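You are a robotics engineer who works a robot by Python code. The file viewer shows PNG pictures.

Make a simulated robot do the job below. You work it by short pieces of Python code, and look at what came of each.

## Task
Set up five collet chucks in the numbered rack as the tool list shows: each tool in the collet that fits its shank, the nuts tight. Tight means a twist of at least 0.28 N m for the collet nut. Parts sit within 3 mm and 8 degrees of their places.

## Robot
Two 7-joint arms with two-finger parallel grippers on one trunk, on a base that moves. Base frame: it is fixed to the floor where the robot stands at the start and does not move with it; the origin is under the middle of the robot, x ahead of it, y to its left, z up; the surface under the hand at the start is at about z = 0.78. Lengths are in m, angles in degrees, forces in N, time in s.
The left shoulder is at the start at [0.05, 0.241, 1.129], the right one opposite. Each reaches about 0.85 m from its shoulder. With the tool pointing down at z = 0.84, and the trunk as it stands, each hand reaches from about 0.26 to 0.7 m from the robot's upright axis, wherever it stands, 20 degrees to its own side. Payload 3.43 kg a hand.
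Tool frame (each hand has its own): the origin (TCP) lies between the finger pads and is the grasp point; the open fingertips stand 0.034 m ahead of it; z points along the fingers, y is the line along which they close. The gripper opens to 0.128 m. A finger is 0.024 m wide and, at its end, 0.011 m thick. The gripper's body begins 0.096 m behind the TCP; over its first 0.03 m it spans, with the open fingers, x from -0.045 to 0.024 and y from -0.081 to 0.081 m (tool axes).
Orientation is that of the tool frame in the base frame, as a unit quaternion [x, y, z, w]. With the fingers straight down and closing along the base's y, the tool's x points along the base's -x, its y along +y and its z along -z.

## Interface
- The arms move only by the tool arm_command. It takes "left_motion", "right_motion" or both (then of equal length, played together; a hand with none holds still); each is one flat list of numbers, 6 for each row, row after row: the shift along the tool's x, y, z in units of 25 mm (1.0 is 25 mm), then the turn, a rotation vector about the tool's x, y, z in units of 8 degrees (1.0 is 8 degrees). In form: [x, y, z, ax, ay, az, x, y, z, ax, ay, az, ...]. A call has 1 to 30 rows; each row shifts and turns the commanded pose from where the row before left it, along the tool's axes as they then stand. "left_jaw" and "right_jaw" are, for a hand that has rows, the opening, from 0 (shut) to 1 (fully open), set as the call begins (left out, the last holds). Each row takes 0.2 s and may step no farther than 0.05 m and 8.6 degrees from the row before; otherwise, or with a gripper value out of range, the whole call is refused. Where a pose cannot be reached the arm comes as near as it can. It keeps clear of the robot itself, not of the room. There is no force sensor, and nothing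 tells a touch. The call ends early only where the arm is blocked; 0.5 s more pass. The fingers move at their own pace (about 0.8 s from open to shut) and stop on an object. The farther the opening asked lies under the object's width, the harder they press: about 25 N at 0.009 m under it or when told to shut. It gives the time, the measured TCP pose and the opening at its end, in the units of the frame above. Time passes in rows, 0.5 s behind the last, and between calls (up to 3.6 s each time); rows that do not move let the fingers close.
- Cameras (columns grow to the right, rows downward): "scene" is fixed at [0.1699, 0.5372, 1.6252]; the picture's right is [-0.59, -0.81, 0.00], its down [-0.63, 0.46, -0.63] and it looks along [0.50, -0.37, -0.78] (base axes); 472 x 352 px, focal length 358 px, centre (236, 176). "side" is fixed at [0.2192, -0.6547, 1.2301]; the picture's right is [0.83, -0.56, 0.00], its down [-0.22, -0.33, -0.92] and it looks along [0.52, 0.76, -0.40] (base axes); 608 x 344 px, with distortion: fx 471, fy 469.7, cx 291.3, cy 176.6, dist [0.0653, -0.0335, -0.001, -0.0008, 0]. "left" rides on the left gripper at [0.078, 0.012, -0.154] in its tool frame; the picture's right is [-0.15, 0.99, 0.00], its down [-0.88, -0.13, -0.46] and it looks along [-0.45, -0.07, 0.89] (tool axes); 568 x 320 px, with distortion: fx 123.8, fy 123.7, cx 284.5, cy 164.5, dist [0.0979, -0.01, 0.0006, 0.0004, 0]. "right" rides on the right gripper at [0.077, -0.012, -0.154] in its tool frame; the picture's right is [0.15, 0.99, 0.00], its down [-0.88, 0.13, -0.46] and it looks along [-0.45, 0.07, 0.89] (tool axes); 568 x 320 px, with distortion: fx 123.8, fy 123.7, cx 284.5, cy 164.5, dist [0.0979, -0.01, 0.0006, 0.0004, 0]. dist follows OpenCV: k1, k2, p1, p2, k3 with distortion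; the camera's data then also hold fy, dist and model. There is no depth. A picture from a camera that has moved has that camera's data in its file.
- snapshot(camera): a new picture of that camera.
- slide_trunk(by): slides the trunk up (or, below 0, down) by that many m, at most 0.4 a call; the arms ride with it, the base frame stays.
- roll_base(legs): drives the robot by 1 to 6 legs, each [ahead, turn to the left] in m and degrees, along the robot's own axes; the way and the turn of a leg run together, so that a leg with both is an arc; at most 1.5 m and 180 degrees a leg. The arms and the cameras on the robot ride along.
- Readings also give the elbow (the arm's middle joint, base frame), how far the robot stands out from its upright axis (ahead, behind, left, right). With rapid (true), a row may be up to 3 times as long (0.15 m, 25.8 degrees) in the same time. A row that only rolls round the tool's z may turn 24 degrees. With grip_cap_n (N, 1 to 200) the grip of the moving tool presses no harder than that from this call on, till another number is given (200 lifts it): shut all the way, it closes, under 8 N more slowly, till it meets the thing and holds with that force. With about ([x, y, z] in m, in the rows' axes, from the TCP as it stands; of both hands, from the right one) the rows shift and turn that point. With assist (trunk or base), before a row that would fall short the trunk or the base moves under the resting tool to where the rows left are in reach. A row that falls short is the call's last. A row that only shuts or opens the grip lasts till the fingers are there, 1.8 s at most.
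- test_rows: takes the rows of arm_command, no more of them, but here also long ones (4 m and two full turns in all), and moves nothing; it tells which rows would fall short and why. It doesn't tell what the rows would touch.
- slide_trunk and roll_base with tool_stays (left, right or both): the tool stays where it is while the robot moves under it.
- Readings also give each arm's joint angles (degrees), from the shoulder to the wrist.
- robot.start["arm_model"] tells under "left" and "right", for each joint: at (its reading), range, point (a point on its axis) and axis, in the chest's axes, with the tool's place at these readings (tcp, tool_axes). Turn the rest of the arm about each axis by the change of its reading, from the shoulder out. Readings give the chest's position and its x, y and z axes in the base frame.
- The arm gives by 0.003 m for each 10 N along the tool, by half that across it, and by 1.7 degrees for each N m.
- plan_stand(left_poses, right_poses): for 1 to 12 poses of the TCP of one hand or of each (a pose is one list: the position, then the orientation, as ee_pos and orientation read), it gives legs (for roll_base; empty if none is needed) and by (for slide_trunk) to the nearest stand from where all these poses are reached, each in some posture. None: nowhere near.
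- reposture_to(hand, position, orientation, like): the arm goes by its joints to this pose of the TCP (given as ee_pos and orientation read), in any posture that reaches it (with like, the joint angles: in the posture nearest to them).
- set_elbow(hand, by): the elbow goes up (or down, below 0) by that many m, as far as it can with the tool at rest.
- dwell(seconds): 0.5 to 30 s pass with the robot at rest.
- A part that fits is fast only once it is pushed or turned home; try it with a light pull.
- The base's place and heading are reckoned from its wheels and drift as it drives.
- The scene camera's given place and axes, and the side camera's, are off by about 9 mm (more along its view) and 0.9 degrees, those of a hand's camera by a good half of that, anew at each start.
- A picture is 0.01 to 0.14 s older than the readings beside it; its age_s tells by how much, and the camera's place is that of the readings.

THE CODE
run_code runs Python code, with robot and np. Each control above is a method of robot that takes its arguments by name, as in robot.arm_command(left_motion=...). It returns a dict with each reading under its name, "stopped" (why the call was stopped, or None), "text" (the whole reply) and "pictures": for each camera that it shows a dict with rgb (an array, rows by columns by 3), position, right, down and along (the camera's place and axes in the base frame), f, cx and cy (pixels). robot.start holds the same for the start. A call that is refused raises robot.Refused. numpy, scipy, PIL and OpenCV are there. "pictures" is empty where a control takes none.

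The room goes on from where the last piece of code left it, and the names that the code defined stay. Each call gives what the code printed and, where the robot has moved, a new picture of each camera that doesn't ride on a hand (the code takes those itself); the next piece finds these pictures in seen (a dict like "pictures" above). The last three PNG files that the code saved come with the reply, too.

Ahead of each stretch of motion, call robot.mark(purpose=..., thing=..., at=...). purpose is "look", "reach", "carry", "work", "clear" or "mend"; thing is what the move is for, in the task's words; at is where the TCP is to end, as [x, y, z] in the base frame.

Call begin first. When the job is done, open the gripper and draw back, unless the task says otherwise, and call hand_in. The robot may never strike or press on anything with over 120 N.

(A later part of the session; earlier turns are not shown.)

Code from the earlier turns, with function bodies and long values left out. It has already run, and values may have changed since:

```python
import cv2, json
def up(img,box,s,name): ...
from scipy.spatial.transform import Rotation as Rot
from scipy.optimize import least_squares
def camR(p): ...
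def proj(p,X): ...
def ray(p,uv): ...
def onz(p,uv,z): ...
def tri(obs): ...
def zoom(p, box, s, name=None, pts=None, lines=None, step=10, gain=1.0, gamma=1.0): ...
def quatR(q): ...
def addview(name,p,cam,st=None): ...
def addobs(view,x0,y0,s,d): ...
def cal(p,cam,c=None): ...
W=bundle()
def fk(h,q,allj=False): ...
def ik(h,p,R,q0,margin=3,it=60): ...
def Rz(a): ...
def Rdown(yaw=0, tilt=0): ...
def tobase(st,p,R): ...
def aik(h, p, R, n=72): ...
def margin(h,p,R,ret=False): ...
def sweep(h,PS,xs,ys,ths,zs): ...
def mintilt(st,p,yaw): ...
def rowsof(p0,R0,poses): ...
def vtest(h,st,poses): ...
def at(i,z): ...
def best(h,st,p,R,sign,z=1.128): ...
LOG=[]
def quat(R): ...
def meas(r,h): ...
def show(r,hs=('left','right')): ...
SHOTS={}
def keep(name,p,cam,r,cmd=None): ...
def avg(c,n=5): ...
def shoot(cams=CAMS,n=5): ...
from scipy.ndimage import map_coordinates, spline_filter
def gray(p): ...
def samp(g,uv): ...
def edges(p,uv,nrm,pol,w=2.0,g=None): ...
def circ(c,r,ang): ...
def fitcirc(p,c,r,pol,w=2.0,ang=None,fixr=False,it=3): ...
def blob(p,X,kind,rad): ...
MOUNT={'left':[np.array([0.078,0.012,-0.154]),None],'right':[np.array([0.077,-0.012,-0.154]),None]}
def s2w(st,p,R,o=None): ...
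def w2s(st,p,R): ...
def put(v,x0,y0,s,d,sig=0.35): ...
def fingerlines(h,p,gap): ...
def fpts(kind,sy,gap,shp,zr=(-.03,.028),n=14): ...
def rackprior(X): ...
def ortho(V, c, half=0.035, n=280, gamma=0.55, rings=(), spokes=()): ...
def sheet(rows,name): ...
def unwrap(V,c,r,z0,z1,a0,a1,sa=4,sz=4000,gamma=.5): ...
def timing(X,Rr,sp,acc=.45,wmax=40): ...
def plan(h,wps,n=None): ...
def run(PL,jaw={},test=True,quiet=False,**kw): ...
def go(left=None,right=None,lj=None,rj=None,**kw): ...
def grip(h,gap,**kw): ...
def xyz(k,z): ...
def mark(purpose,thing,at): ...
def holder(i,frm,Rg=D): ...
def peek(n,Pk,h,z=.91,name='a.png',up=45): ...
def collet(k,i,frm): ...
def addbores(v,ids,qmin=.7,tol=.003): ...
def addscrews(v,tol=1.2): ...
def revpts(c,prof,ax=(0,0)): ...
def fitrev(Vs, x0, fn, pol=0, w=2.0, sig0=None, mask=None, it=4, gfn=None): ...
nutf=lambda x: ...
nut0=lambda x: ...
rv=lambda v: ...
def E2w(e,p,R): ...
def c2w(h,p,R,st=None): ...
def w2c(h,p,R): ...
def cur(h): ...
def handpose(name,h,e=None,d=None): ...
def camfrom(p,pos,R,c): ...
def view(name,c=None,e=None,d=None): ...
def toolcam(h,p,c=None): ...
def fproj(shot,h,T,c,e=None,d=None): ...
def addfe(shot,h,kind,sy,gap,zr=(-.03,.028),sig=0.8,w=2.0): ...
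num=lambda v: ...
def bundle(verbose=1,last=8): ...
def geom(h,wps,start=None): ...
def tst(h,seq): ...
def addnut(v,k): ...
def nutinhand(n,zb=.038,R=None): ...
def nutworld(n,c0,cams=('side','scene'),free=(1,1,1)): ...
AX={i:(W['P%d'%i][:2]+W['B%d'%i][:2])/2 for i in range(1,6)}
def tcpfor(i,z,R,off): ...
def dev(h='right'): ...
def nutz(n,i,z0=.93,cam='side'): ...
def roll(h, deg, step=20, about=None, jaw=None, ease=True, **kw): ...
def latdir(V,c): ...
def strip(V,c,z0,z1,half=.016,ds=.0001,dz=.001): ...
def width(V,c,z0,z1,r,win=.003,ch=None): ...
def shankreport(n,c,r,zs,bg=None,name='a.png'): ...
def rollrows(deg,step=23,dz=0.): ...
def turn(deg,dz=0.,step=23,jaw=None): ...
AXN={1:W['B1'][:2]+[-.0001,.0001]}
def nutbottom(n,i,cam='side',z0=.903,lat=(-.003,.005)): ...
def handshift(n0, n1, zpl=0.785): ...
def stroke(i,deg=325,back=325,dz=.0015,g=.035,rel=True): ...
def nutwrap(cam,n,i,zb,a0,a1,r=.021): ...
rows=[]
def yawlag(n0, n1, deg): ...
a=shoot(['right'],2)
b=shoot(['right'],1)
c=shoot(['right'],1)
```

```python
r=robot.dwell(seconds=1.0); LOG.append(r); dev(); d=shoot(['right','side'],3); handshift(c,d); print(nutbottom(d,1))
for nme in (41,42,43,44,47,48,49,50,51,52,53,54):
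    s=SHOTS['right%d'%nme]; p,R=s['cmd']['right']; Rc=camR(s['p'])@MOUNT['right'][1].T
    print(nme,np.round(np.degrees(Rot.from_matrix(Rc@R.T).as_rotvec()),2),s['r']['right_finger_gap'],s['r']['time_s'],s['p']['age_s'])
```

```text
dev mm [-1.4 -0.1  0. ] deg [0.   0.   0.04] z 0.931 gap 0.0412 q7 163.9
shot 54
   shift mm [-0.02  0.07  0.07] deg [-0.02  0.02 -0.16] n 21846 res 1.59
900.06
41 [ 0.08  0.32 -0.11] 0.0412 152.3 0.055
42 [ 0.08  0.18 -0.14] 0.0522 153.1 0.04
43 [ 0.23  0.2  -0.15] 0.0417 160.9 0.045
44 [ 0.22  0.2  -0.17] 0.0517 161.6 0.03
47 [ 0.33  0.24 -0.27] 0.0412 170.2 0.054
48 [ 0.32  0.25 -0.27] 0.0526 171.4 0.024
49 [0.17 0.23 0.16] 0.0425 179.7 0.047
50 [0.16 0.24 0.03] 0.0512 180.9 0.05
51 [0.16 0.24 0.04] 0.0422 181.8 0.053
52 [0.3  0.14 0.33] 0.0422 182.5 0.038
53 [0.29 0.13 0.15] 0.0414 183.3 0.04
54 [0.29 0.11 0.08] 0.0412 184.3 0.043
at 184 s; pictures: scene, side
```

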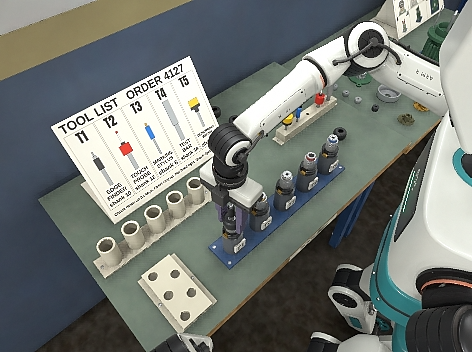

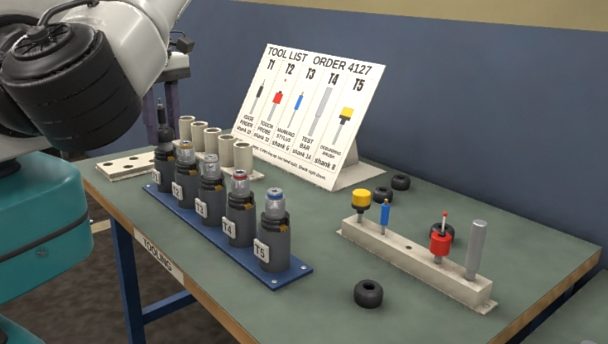

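```python
roll('right',4,4,ease=False); dev(); e=shoot(['right'],1); yawlag(d,e,4)
s=SHOTS['right%d'%e]; print(np.round(np.degrees(Rot.from_matrix(camR(s['p'])@MOUNT['right'][1].T@s['cmd']['right'][1].T).as_rotvec()),2))
print([(r['time_s'],r['right_finger_gap']) for r in LOG[-34:]])
```

```text
roll 4 t 184.8 None ["right joints allow a turn about the tool's z of: [0.0, -340.0]"]
   dev mm [-1.4  0.1  0. ] deg [0.   0.   1.18] z 0.931 gap 0.0417 q7 166.6
shot 55
   vs command: mm [0.07 0.26 0.53] deg [-0.05  0.11  1.21] res 3.67
[0.21 0.19 1.14]
[(121.2, 0.0536), (125.4, 0.0536), (126.4, 0.0146), (131.0, 0.0146), (132.3, 0.0146), (133.8, 0.0146), (134.6, 0.0146), (135.8, 0.0518), (139.2, 0.0518), (140.1, 0.0421), (143.7, 0.0421), (144.4, 0.052), (147.9, 0.052), (148.7, 0.0419), (152.3, 0.0412), (153.1, 0.0522), (156.5, 0.0522), (157.3, 0.0418), (160.9, 0.0417), (161.6, 0.0517), (165.1, 0.0517), (165.8, 0.0418), (168.0, 0.0418), (170.2, 0.0412), (171.4, 0.0526), (174.9, 0.0526), (176.1, 0.0418), (179.7, 0.0425), (180.9, 0.0512), (181.8, 0.0422), (182.5, 0.0422), (183.3, 0.0414), (184.3, 0.0412), (184.8, 0.0417)]
at 185 s; pictures: scene, side
```

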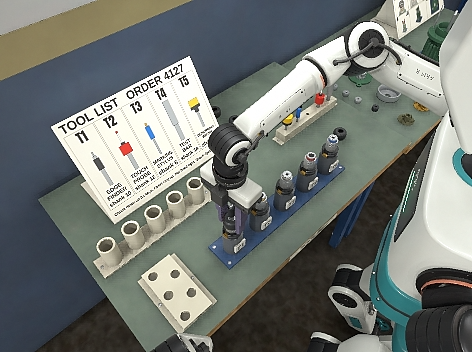

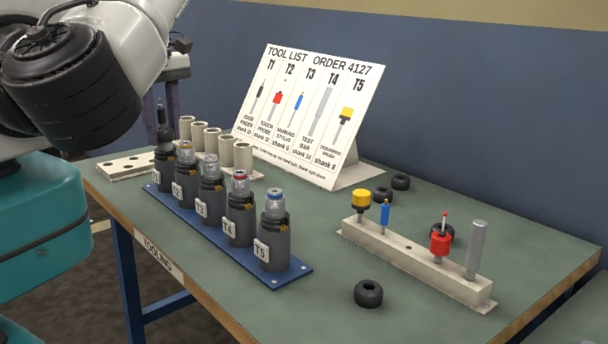

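```python
mark('work','edge finder',xyz('P1',.985)); grip('right',.052,quiet=True)
Rp=Rdown(-195)
go(right=[(xyz(AXN[1],.981),Rp,.1)],quiet=True); dev()
grip('right',.006,quiet=True); a=shoot(['right','side','scene']); dev()
go(right=[(xyz(AXN[1],.9845),Rp,.02)],quiet=True); dev(); b=shoot(['right','side','scene'])
print(nutbottom(a,1),nutbottom(b,1))
ims=[]
for k in(a,b):
    im,s,z,l=strip(view('side%d'%k),W['B1'],.84,.98,.03,.00015,.00015); ims.append(np.clip(255*(np.clip(im,0,255)/255)**.6,0,255).astype(np.uint8))
    for zz in np.arange(.85,.98,.01): ims[-1][int((.98-zz)/.00015),::6]=(255,255,0)
sheet([ims],'a.png')
```

```text
dev mm [-0.5  0.2  1. ] deg [-0.   -0.    0.16] z 0.982 gap 0.0524 q7 106.0
shot 56
   dev mm [-0.7  0.5  0.9] deg [-0.   -0.    0.16] z 0.9819 gap 0.0151 q7 106.1
   dev mm [-0.7  0.6 -1. ] deg [ 0.   -0.    0.16] z 0.9835 gap 0.0151 q7 105.9
shot 57
899.99 899.98
at 190 s; pictures: scene, side, a.png
```

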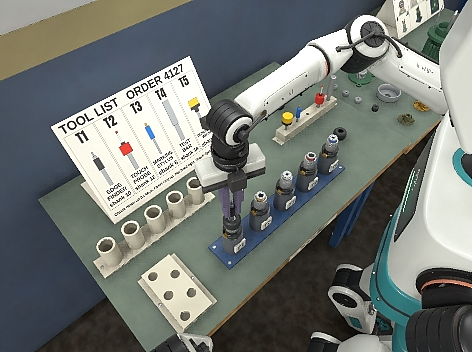

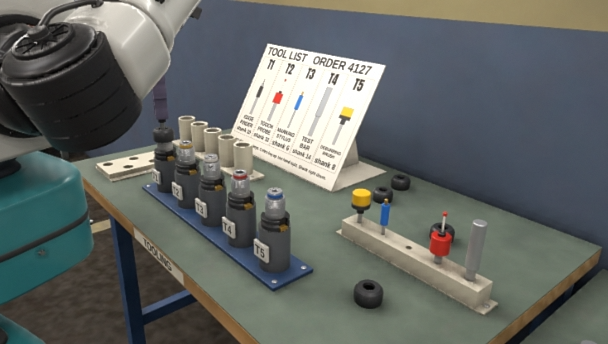

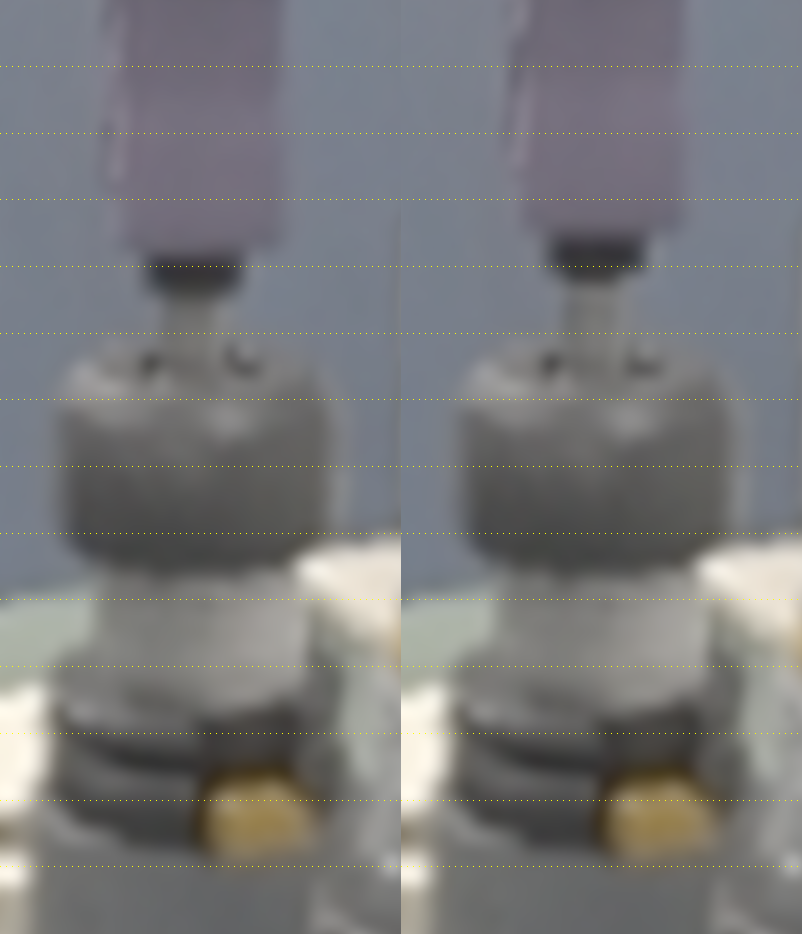

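```python
def strips(ks,i,name='a.png',cam='side',z0=.84,z1=.98):
    ims=[]
    for k in ks:
        im,s,z,l=strip(view(cam+str(k)),W['B%d'%i],z0,z1,.026,.00015,.00015); ims.append(np.clip(255*(np.clip(im,0,255)/255)**.6,0,255).astype(np.uint8))
        for zz in np.arange(z0+.01,z1-.001,.01): ims[-1][int((z1-zz)/.00015),::6]=(255,255,0)
    sheet([ims],name)
go(right=[(xyz(AXN[1],.9885),Rp,.02)],quiet=True); dev(); c=shoot(['right','side','scene'])
print(nutbottom(c,1)); strips([a,b,c],1); strips([a,b,c],1,'b.png','scene')
sheet([[zoom(view('right%d'%k),(262,125,302,175),11,gamma=.7) for k in(a,b,c)]],'c.png')
```

```text
dev mm [-1.9  1.4 -0.3] deg [-0.   -0.    0.16] z 0.9882 gap 0.0151 q7 105.7
shot 58
899.99
at 191 s; pictures: scene, side, a.png, b.png, c.png
```

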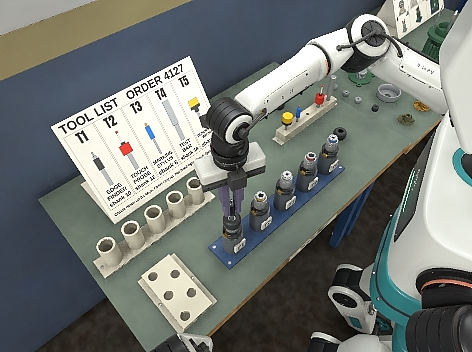

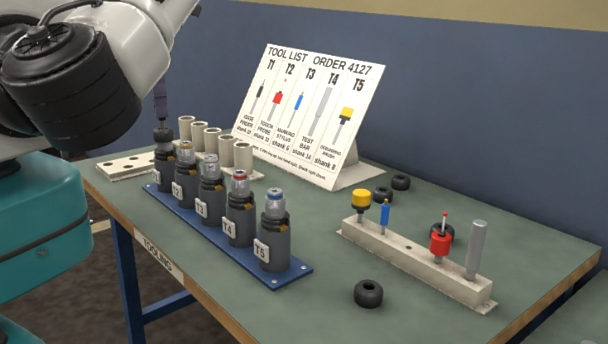

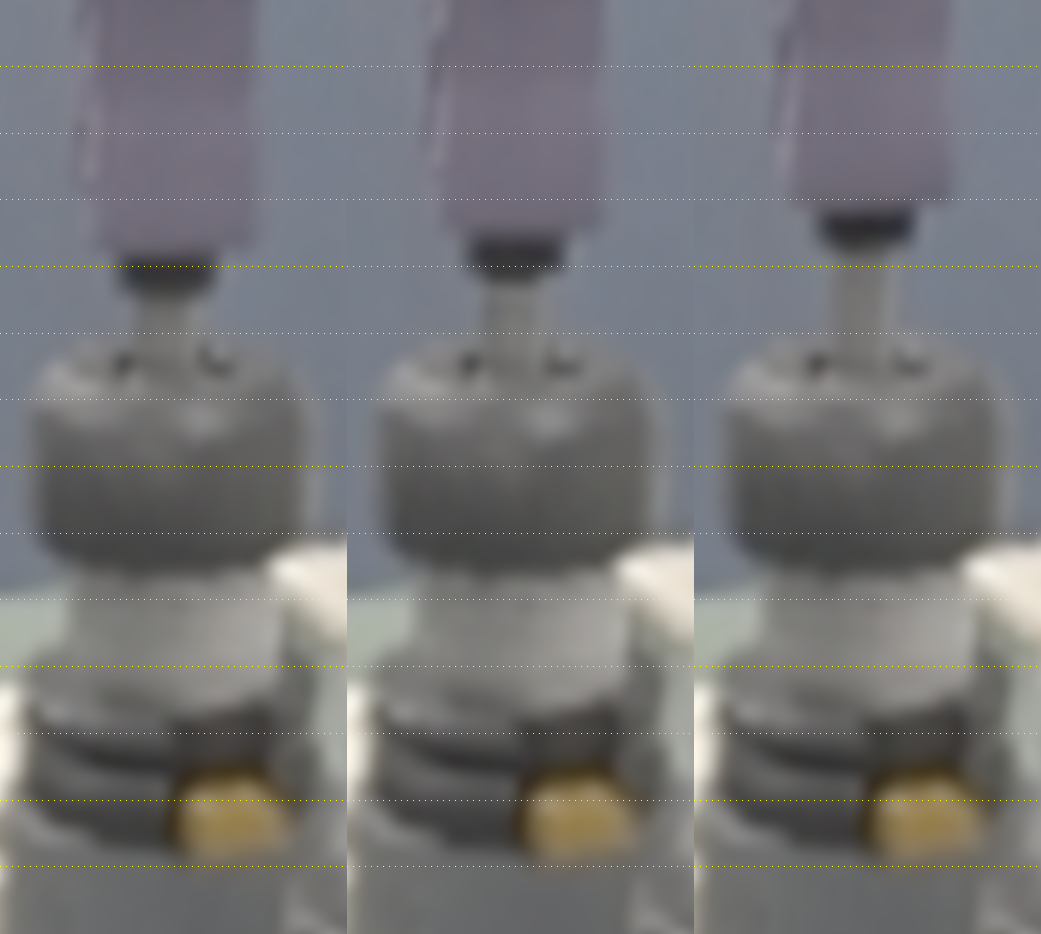

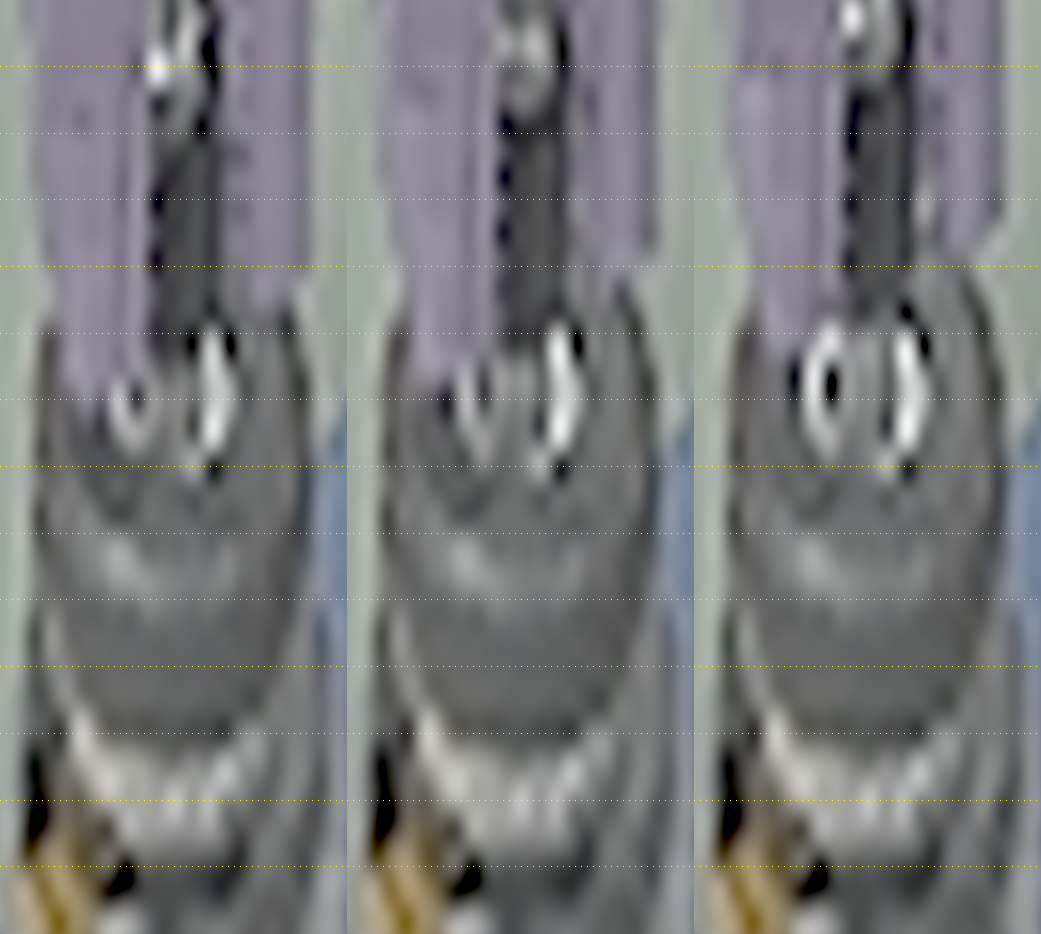

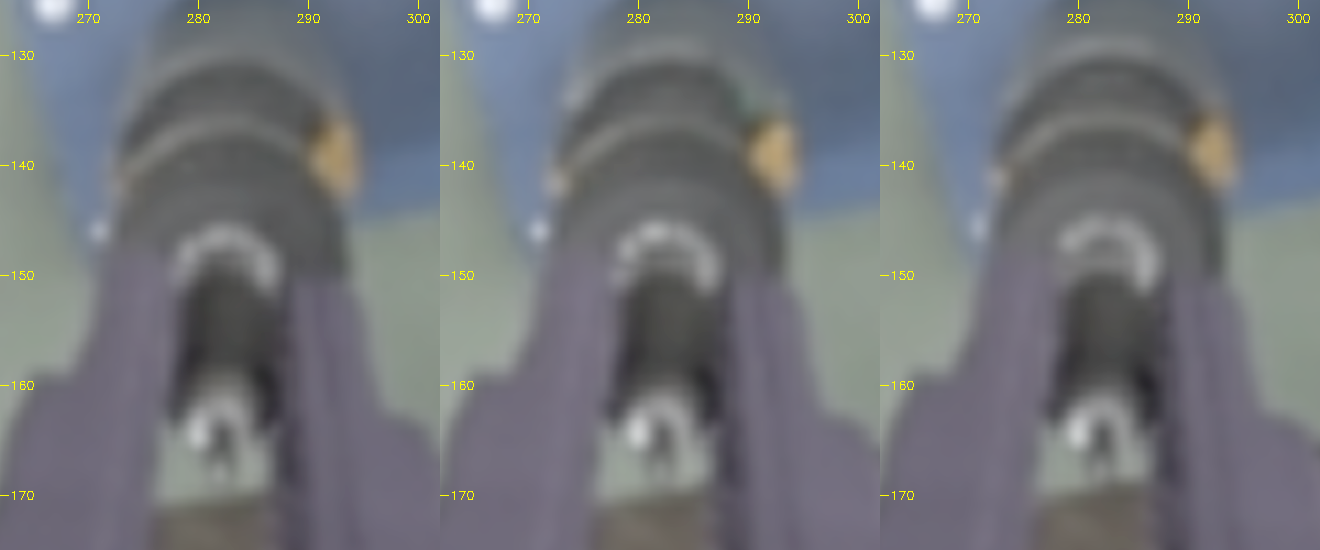

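```python
rows=[]
for v,k in(('left2','H5'),('left3','H5'),('left6','H4'),('left8','H3'),('left4',None)):
    V=view(v); c=W[k] if k else None
    if c is None: continue
    u=proj(V,c); L=[proj(V,circ(c+[0,0,-.0245],.0092,np.linspace(0,6.3,40)))]
    rows.append(zoom(V,(u[0]-14,u[1]-16,u[0]+14,u[1]+12),12,gamma=.9,gain=1.5,step=0)); rows.append(zoom(V,(u[0]-14,u[1]-16,u[0]+14,u[1]+12),12,gamma=.9,gain=1.5,step=0,lines=L))
V=view('left13'); r2=[]
for v,i in(('left13',2),('left9',4),('left11',3),('left7',5)):
    V=view(v); c=xyz('P%d'%i,.9103); u=proj(V,c); L=[proj(V,circ(c+[0,0,-.0245],.0092,np.linspace(0,6.3,40)))]
    r2.append(zoom(V,(u[0]-17,u[1]-17,u[0]+17,u[1]+17),10,gamma=.9,gain=1.5,step=0,lines=L))
sheet([rows[0::2],rows[1::2],r2],'a.png')
```

```text
at 191 s; pictures: a.png
```

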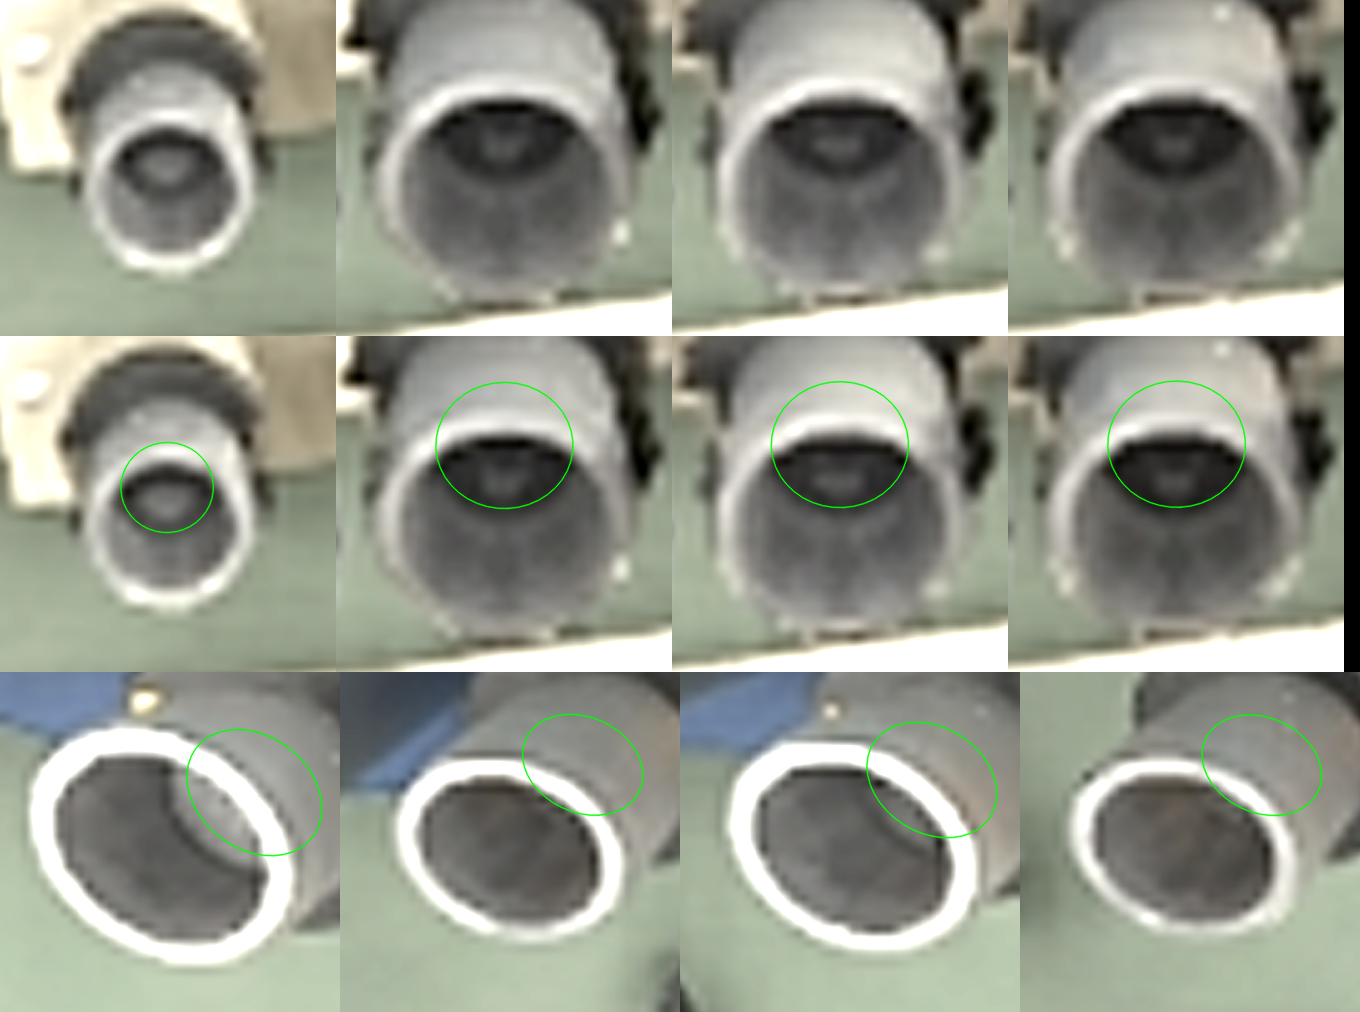

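```python
mark('work','edge finder',xyz('P1',.981))
go(right=[(xyz(AXN[1],.972),Rp,.025)],quiet=True); dev(); d=shoot(['right','side','scene'])
z=meas(LOG[-1],'right')[0][2]
go(right=[(xyz(AXN[1],z+.003),Rp,.025)],quiet=True); dev(); e=shoot(['right','side','scene'])
strips([a,d,e],1)
```

```text
dev mm [-1.4  1.7  7.7] deg [ 0.55 -0.19  0.27] z 0.9797 gap 0.0152 q7 106.0
shot 59
   dev mm [-0.2  0.5 -0.5] deg [ 0.23 -0.03  0.16] z 0.9822 gap 0.0151 q7 106.2
shot 60
at 193 s; pictures: scene, side, a.png
```

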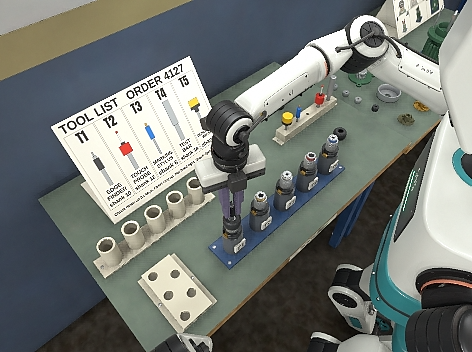

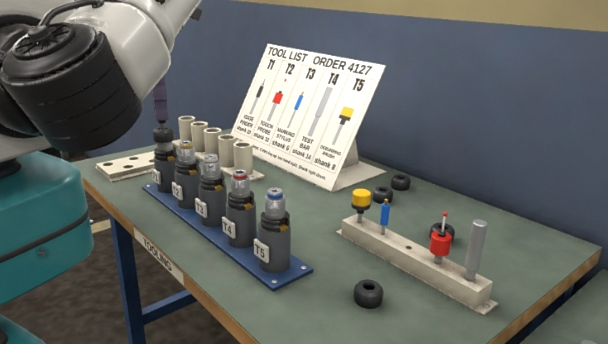

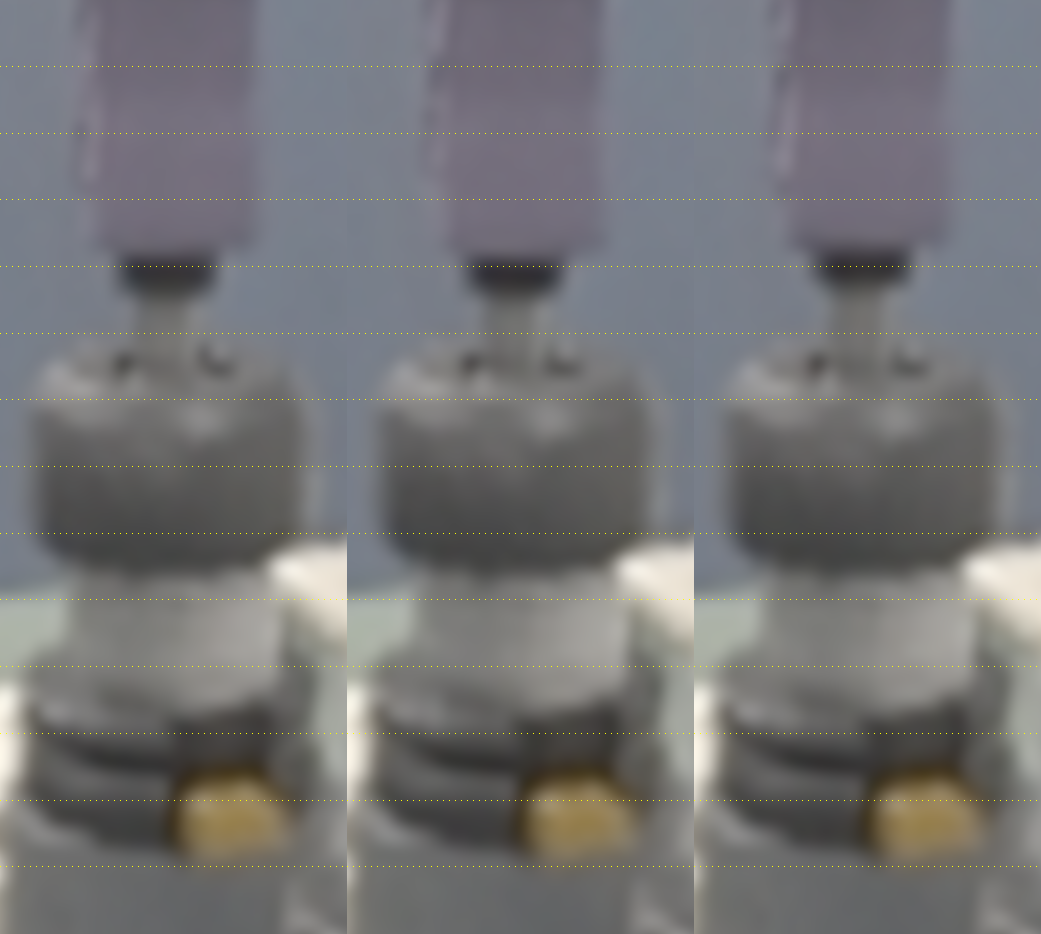

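```python
go(right=[(xyz(AXN[1],.9785),Rp,.02)],quiet=True); dev()
mark('clear','edge finder',xyz('P1',1.04)); grip('right',.06,quiet=True)
dirv=lambda a:np.array([np.cos(np.radians(a)),np.sin(np.radians(a)),0])
def Rtilt(az,t): return Rdown(az-180,-t)   # fingers lean toward azimuth az, camera on the upper side
def tcpn(c,z,az,ahead): return xyz(c,z)-ahead*dirv(az)
for az,t in((22,35),(22,33),(18,32),(25,35)):
    seq=[(xyz('P1',1.04),Rp),(tcpn('NA',.93,az,.1),Rtilt(az,t)),(tcpn('NA',.86,az,.03),Rtilt(az,t)),(tcpn('NA',.8172,az,.009),Rtilt(az,t)),(tcpn('NA',.87,az,.02),Rtilt(az,t)),(tcpn('NA',1.0,az,.2),Rtilt(az,t))]
    print(az,t,tst('right',seq)[:200])
az,t=22,35
base=[(xyz('P1',1.04),Rp),(tcpn('NA',.93,az,.1),Rtilt(az,t)),(tcpn('NA',1.0,az,.2),Rtilt(az,t))]
for i in(2,3,4):
    for a0 in(110,130,150):
        seq=base+[(tcpn('P%d'%i,1.0,a0,.009),Rtilt(a0,t))]+[(tcpn('P%d'%i,.943,a0-k*15,.009),Rtilt(a0-k*15,t)) for k in range(0,17)]
        print(i,a0,tst('right',seq)[:220])
print(W['NA'],W['NB'],W['NC'],W['NE'])
```

```text
dev mm [-0.4  1.1  2.2] deg [ 0.11 -0.02  0.16] z 0.9807 gap 0.0151 q7 106.1
22 35 every row is in reach
22 33 every row is in reach
18 32 every row is in reach
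25 35 every row is in reach
2 110 right hand would fall short: row 18, 19, 20, 21 (row 18: the arm would meet the robot's body; short by 0.002 m and 14.0 degrees; another posture of the arm reaches the last pose; with assist the robot looks for a place f
2 130 right hand would fall short: row 19, 20, 21 (row 19: the arm would meet the robot's body; short by 0.001 m and 7.0 degrees; no clear posture reaches the last pose from here; it does with the base 0.1 m ahead and 0.0 to t
2 150 right hand would fall short: row 21 (row 21: the arm would meet the robot's body; short by 0.003 m and 17.0 degrees; no clear posture reaches the last pose from here; it does with the base 0.1 m ahead and 0.0 to the left
3 110 right hand would fall short: row 20, 21 (row 20: the arm would meet the robot's body; short by 0.003 m and 18.0 degrees; another posture of the arm reaches the last pose; with assist the robot looks for a place from whic
3 130 right hand would fall short: row 21 (row 21: the arm would meet the robot's body; short by 0.002 m and 13.0 degrees; another posture of the arm reaches the last pose; with assist the robot looks for a place from which th
3 150 every row is in reach
4 110 right hand would fall short: row 8, 9, 10, 11, 12, 13, 14, 15, 16, 17, 18, 19, 20, 21 (row 8: joint 4 at its end (1 is at the shoulder); short by 0.003 m and 8.0 degrees; another posture of the arm reaches the last pose;
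4 130 right hand would fall short: row 9, 10, 11, 12, 13, 14, 15, 16, 17, 18, 19, 20, 21 (row 9: joint 4 at its end (1 is at the shoulder); short by 0.001 m and 3.0 degrees; another posture of the arm reaches the last pose; wi
4 150 right hand would fall short: row 11, 12, 13, 14, 15, 16, 17, 18, 19, 20, 21 (row 11: joint 4 at its end (1 is at the shoulder); short by 0.003 m and 14.0 degrees; another posture of the arm reaches the last pose; with as
[0.9785 0.0172 0.8046] [ 0.8981 -0.0093  0.8045] [ 0.8743 -0.1872  0.8045] [ 0.6393 -0.2472  0.8044]
at 194 s; pictures: scene, side
```

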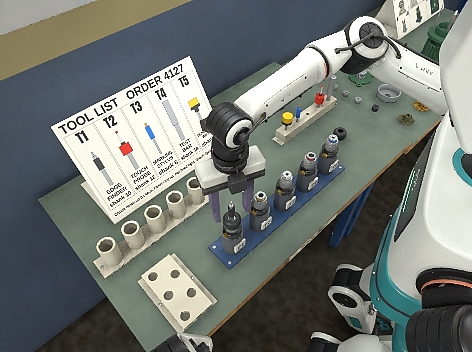

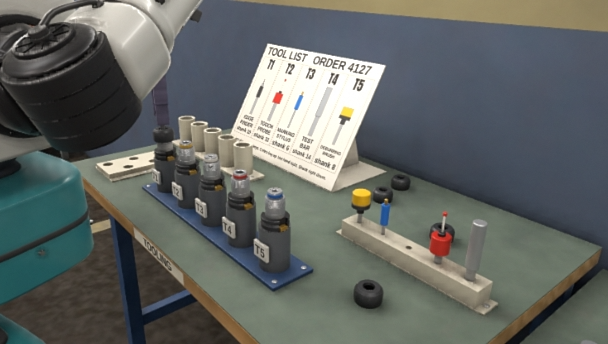

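```python
az,t=22,33; RA=Rtilt(az,t)
mark('reach','collet nut',tcpn('NA',.8172,az,.009))
go(right=[(xyz('P1',1.05),Rp,.15,.025),(tcpn('NA',.94,az,.1),RA,.22,.05),(tcpn('NA',.855,az,.028),RA,.12)],quiet=True); dev()
n=shoot(['right','side','scene'])
V=view('right%d'%n); x,q,Ls=fitrev([V],W['NA'][:2],nut0,1); print(x,q,(x-W['NA'][:2])*1000)
x2,q2,L2=fitrev([V],W['NB'][:2],nut0,1); print(x2,q2,(x2-W['NB'][:2])*1000)
zoom(V,(170,60,400,220),6,'a.png',lines=Ls+L2,gamma=.7)
```

```text
dev mm [-0.5  1.9  0.2] deg [-0.04  0.08  0.1 ] z 0.8552 gap 0.0599 q7 28.5
shot 61
[0.9797 0.0167] 0.5773195876288659 [ 1.2295 -0.4358]
[ 0.8981 -0.0102] 0.7971014492753623 [ 0.0528 -0.9469]
at 199 s; pictures: scene, side, a.png
```

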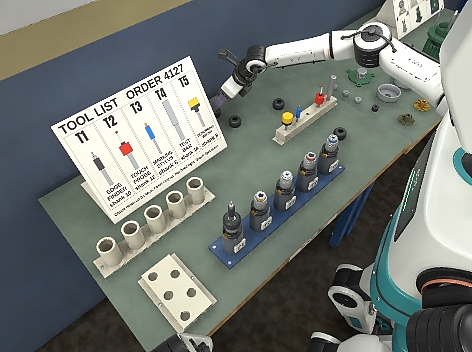

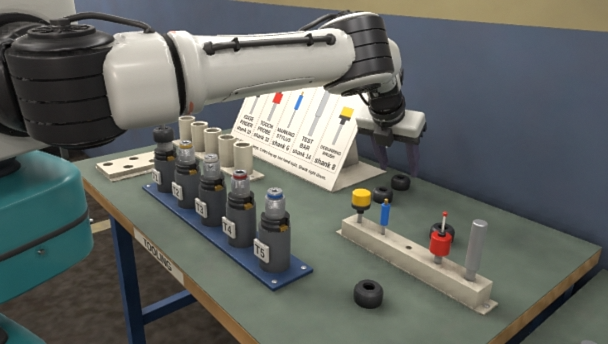

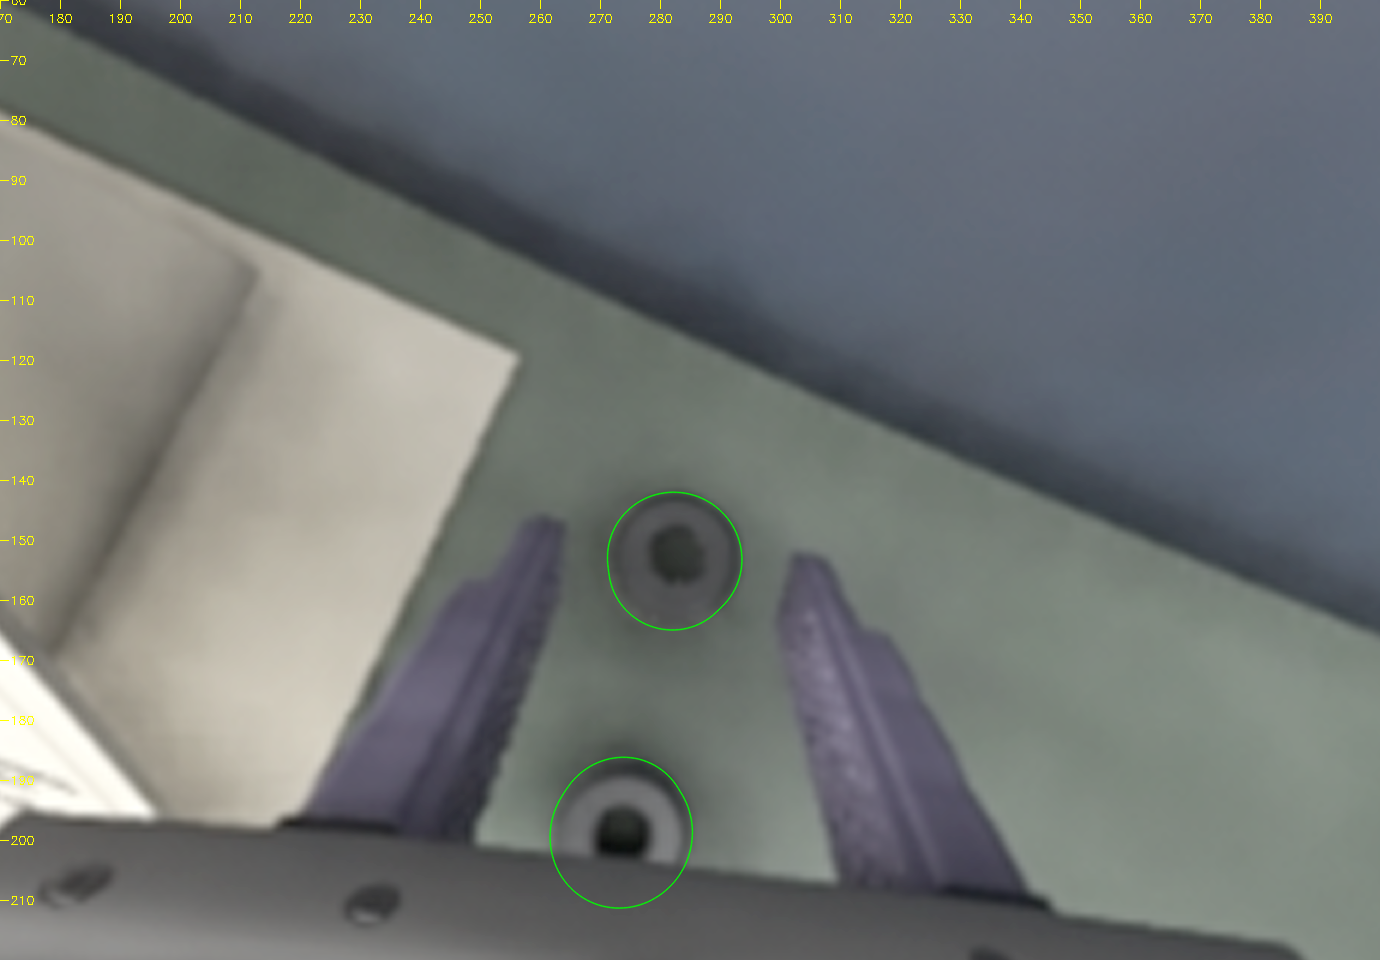

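```python
cN=np.array([.9793,.0166])
go(right=[(tcpn(cN,.8175,az,.009),RA,.07)],quiet=True); dev()
n=shoot(['right']); V=view('right%d'%n); x,q,Ls=fitrev([V],cN,nut0,1); print(x,q); c_,r_,q_=fitcirc(V,np.r_[cN,.804],.0088,1); print(c_,r_,q_)
p,R=cur('right'); NOFF=R.T@(np.r_[(x+c_[:2])/2,.779]-p); print(NOFF); im0=zoom(V,(250,125,315,190),9,lines=Ls,gamma=.6)
mark('carry','collet nut',xyz('P3',.943)); r=grip('right',0,quiet=True); print(r['right_finger_gap']); assert .038<r['right_finger_gap']<.045
NOFF[1]=0
def nutpose(i,zb,R,d=(0,0)): return (np.r_[AX[i]+np.array(d),zb]-R@NOFF,R)
RB=Rtilt(130,t)
go(right=[(tcpn(cN,.88,az,.025),RA,.15,.04),(tcpn(cN,.995,az,.2),Rtilt(50,t),.22,.06),nutpose(3,.95,RB)+(.2,.015),nutpose(3,.926,RB)+(.07,)],quiet=True); dev()
n=shoot(['right','side','scene']); peek(n,'B3','right',name='a.png')
sheet([[im0,zoom(view('right%d'%n),(250,125,315,190),9,gamma=.6,lines=Ls)]],'b.png'); strips([n],3,'c.png'); 
```

```text
dev mm [0.7 2.  0.4] deg [ 0.04 -0.13 -0.02] z 0.8179 gap 0.0599 q7 18.3
shot 62
[0.9779 0.0173] 0.47863247863247865
[0.9784 0.017  0.804 ] 0.0090932171953219 1.0
[-0.0142 -0.0009  0.0367]
0.0421
   dev mm [-0.4 -0.4  0.9] deg [ 0.07 -0.05 -0.07] z 0.9654 gap 0.0421 q7 -54.3
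shot 63
at 207 s; pictures: scene, side, a.png, b.png, c.png
```

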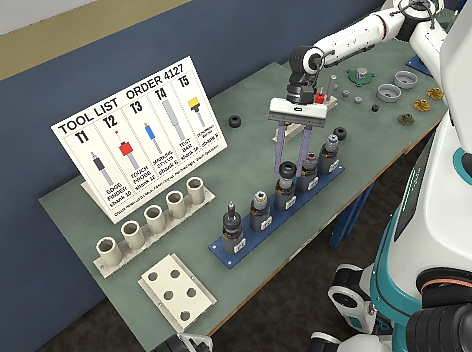

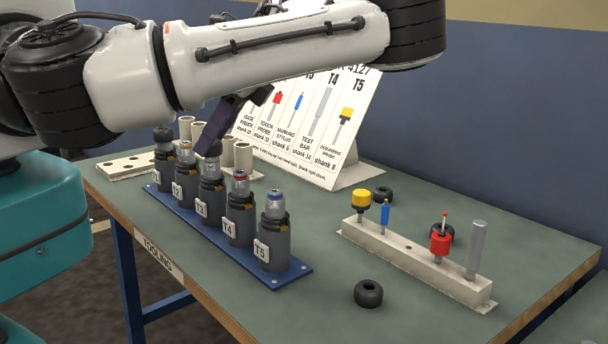

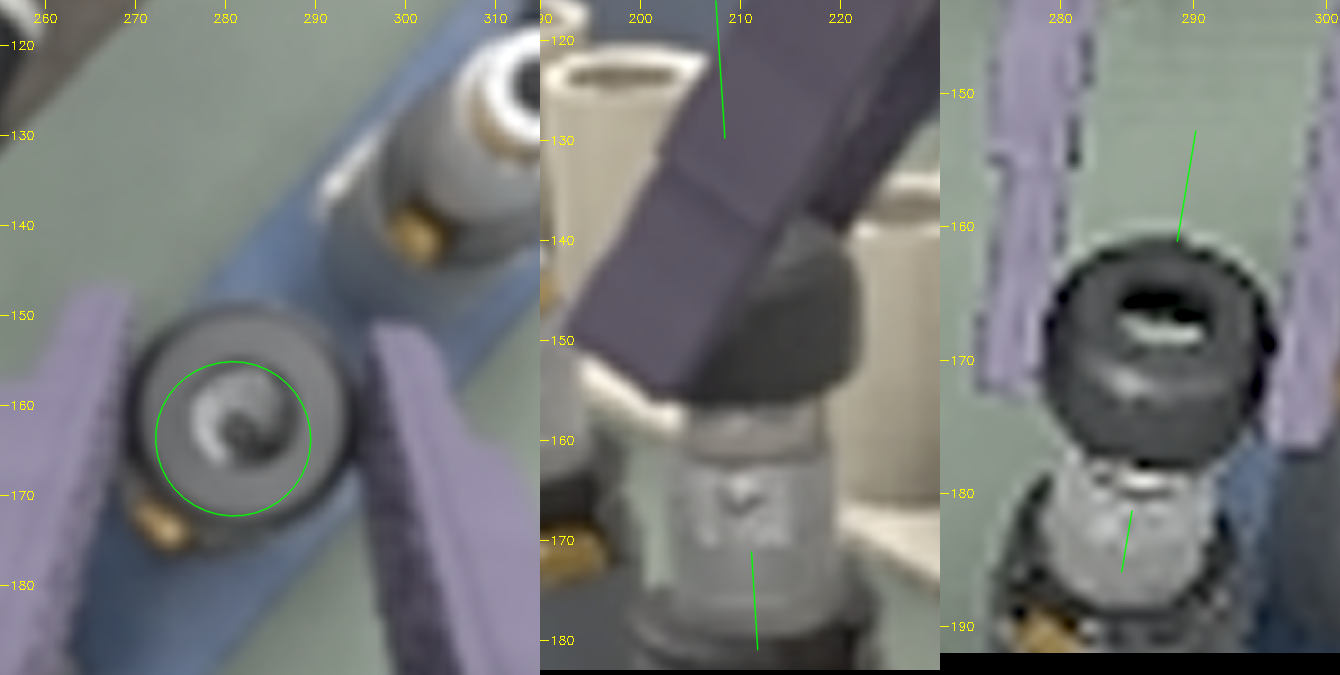

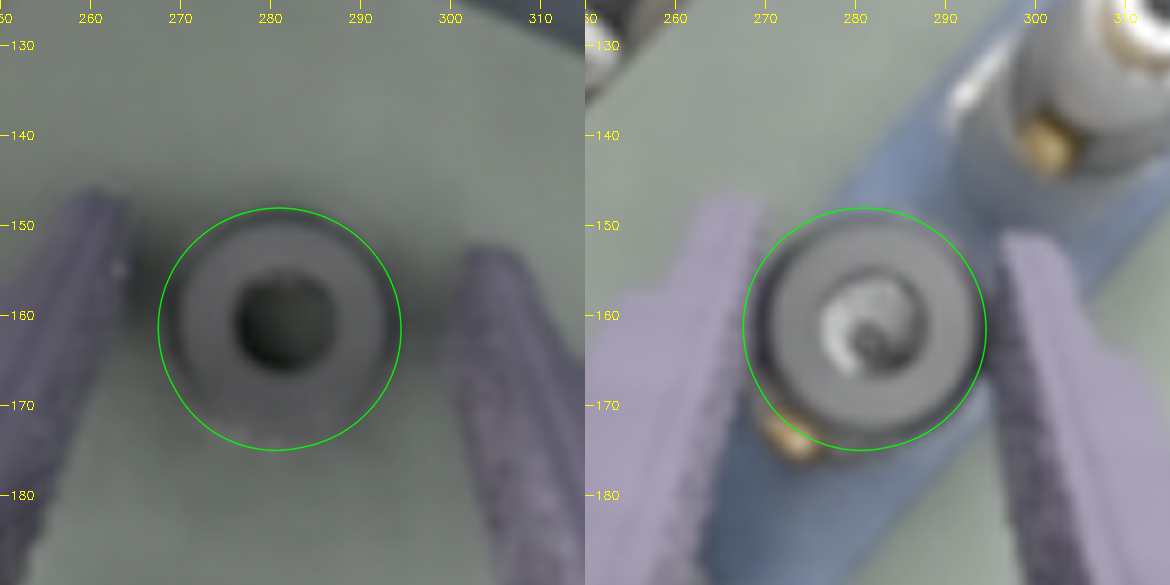

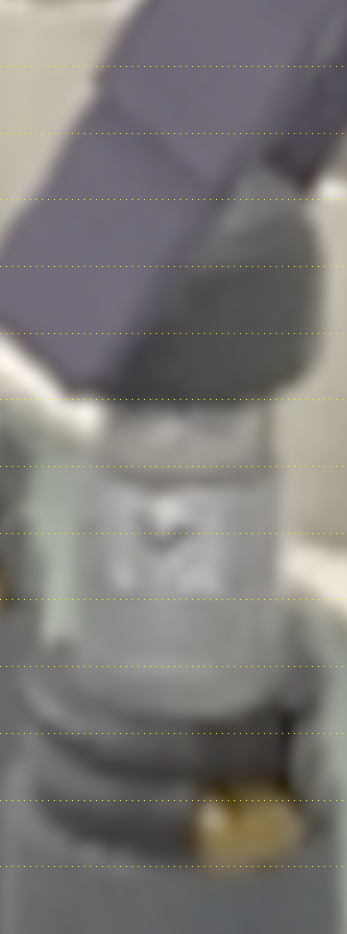

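```python
V=view('right%d'%n); ch,r1,q1=fitcirc(V,xyz(AX[3],.951),.0088,0,w=1.5); cb,r2,q2=fitcirc(V,xyz('B3',.9198),.0033,1,w=1.5)
print('hole',(ch[:2]-AX[3])*1000,r1,q1,'bore',(cb[:2]-W['B3'][:2])*1000,r2,q2,'B-AX',(W['B3'][:2]-AX[3])*1000)
c2,r2_,q2_=fitcirc(V,W['B2'],.0063,1); print('B2',(c2-W['B2'])*1000,q2_)
x,q,Ls,Vs=nutworld(n,np.r_[AX[3],.926],('scene',)); print('scene',(x[:2]-AX[3])@latdir(Vs[0],x)[:2]*1000,latdir(Vs[0],x),q)
# hand error (from landmarks) and nut offset
herr=-((cb[:2]-W['B3'][:2])+(c2-W['B2'])[:2])/2; nerr=(ch[:2]-AX[3])+herr; print('nut off axis mm',nerr*1000)
p,R=cur('right'); NOFF=R.T@(np.r_[ch[:2],.926]-p); print(NOFF)
assert np.linalg.norm(nerr)<.003
go(right=[nutpose(3,.916,RB,-herr)+(.04,0),nutpose(3,.9035,RB,-herr)+(.02,)],quiet=True); dev()
n=shoot(['right','side','scene']); print(nutbottom(n,3,lat=(0.002,.008))); strips([n-1,n],3,'a.png')
```

```text
hole [ 0.8334 -1.034 ] 0.00850257446279991 0.75 bore [-0.4262  0.3455] 0.003801788929438353 0.8333333333333334 B-AX [0.3073 0.1806]
B2 [-0.5499 -0.1072  0.    ] 1.0
scene -0.48240553713913065 [-0.7625 -0.647   0.    ] 0.9135802469135802
nut off axis mm [ 1.3214 -1.1532]
[-0.0153 -0.      0.036 ]
   dev mm [ 0.2 -0.2  2.2] deg [ 0.14 -0.08 -0.2 ] z 0.9442 gap 0.0419 q7 -54.8
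shot 64
906.32
at 208 s; pictures: scene, side, a.png
```

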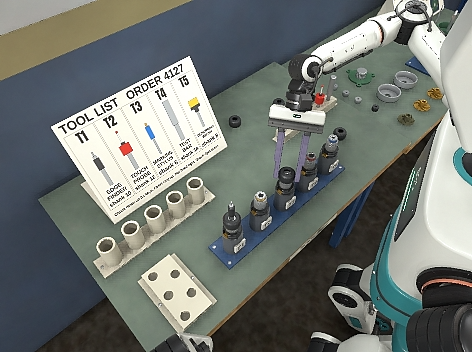

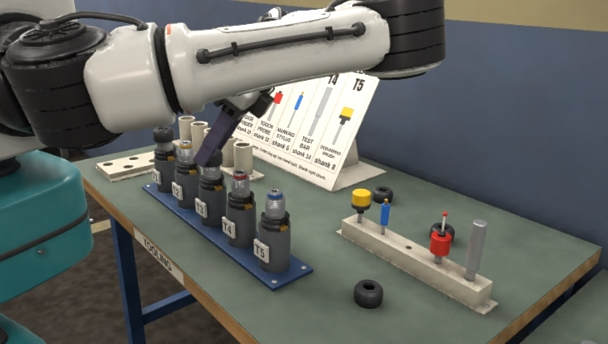

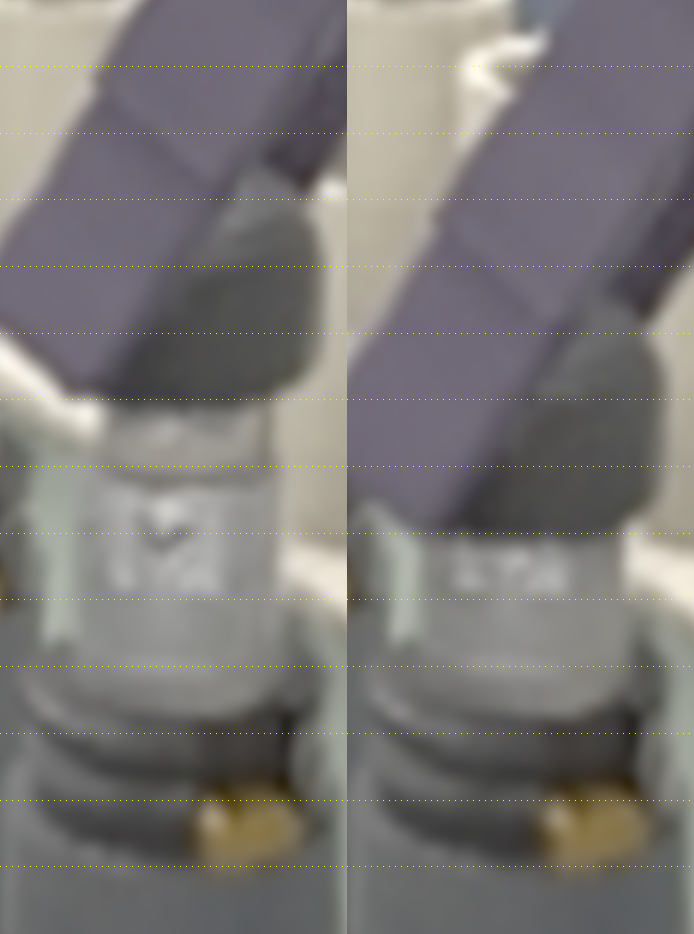

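```python
def arc(i,az0,deg,t,zb,d=(0,0),step=8.3):
    n=int(np.ceil(deg/step))+1; w=np.ones(n); w[0]=w[-1]=.5; s=np.cumsum(w)/w.sum()
    return [w2c('right',*nutpose(i,zb-.0015*deg/360*k,Rtilt(az0-deg*k,t),d)) for k in s]
mark('work','collet nut',xyz('P3',.943))
run({'right':arc(3,130,190,t,.9035,-herr/2)},quiet=True); dev()
n=shoot(['right','side','scene']); print(nutbottom(n,3)); strips([n-1,n],3,'a.png')
# plan the next nut
for azb,tb in((18,9),(18,11),(10,12)):
    Rb=Rtilt(azb,tb)
    seq=[(xyz('P3',1.0),cur('right')[1]),(tcpn('NB',.92,azb,.02),Rb),(tcpn('NB',.818,azb,.006),Rb),(tcpn('NB',1.0,azb,.1),Rb)]
    print(azb,tb,tst('right',seq)[:200])
    for i in(2,4,5):
        for a0 in (130,170):
            print('   ',i,a0,tst('right',seq+[(tcpn('P%d'%i,1.0,a0,.006),Rtilt(a0,tb))]+[(tcpn('P%d'%i,.943,a0-k*20,.006),Rtilt(a0-k*20,tb)) for k in range(0,15)])[:130])
```

```text
dev mm [-0.8  0.   2.6] deg [-0.39 -0.3   0.34] z 0.9438 gap 0.0412 q7 167.4
shot 65
905.47
18 9 every row is in reach
    2 130 right hand would fall short: row 18, 19, 20 (row 18: the arm would meet the robot's body; short by 0.001 m and 14.0 degrees; anoth
    2 170 right hand would fall short: row 20 (row 20: the arm would meet the robot's body; short by 0.002 m and 14.0 degrees; another postu
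    4 130 right hand would fall short: row 18, 19, 20 (row 18: joint 3, 7 at its end (1 is at the shoulder); short by 0.002 m and 16.0 degre
    4 170 right hand would fall short: row 20 (row 20: joint 3, 7 at its end (1 is at the shoulder); short by 0.002 m and 16.0 degrees; anot
    5 130 right hand would fall short: row 18, 19, 20 (row 18: joint 3, 7 at its end (1 is at the shoulder); short by 0.001 m and 19.0 degre
    5 170 right hand would fall short: row 20 (row 20: joint 3, 7 at its end (1 is at the shoulder); short by 0.001 m and 19.0 degrees; anot
18 11 every row is in reach
    2 130 right hand would fall short: row 18, 19, 20 (row 18: the arm would meet the robot's body; short by 0.001 m and 15.0 degrees; anoth
    2 170 right hand would fall short: row 20 (row 20: the arm would meet the robot's body; short by 0.002 m and 15.0 degrees; another postu
    4 130 right hand would fall short: row 18, 19, 20 (row 18: joint 3, 7 at its end (1 is at the shoulder); short by 0.002 m and 15.0 degre
    4 170 right hand would fall short: row 20 (row 20: joint 3, 7 at its end (1 is at the shoulder); short by 0.002 m and 15.0 degrees; anot
    5 130 right hand would fall short: row 18, 19, 20 (row 18: joint 3, 7 at its end (1 is at the shoulder); short by 0.001 m and 20.0 degre
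    5 170 right hand would fall short: row 20 (row 20: joint 3, 7 at its end (1 is at the shoulder); short by 0.002 m and 20.0 degrees; anot
10 12 every row is in reach
    2 130 right hand would fall short: row 18, 19, 20 (row 18: the arm would meet the robot's body; short by 0.002 m and 16.0 degrees; anoth
    2 170 right hand would fall short: row 20 (row 20: the arm would meet the robot's body; short by 0.002 m and 16.0 degrees; another postu
    4 130 right hand would fall short: row 18, 19, 20 (row 18: joint 3, 7 at its end (1 is at the shoulder); short by 0.002 m and 15.0 degre
    4 170 right hand would fall short: row 20 (row 20: joint 3, 7 at its end (1 is at the shoulder); short by 0.002 m and 15.0 degrees; anot
    5 130 right hand would fall short: row 18, 19, 20 (row 18: joint 3, 7 at its end (1 is at the shoulder); short by 0.001 m and 20.0 degre
    5 170 right hand would fall short: row 20 (row 20: joint 3, 7 at its end (1 is at the shoulder); short by 0.002 m and 20.0 degrees; anot
at 214 s; pictures: scene, side, a.png
```

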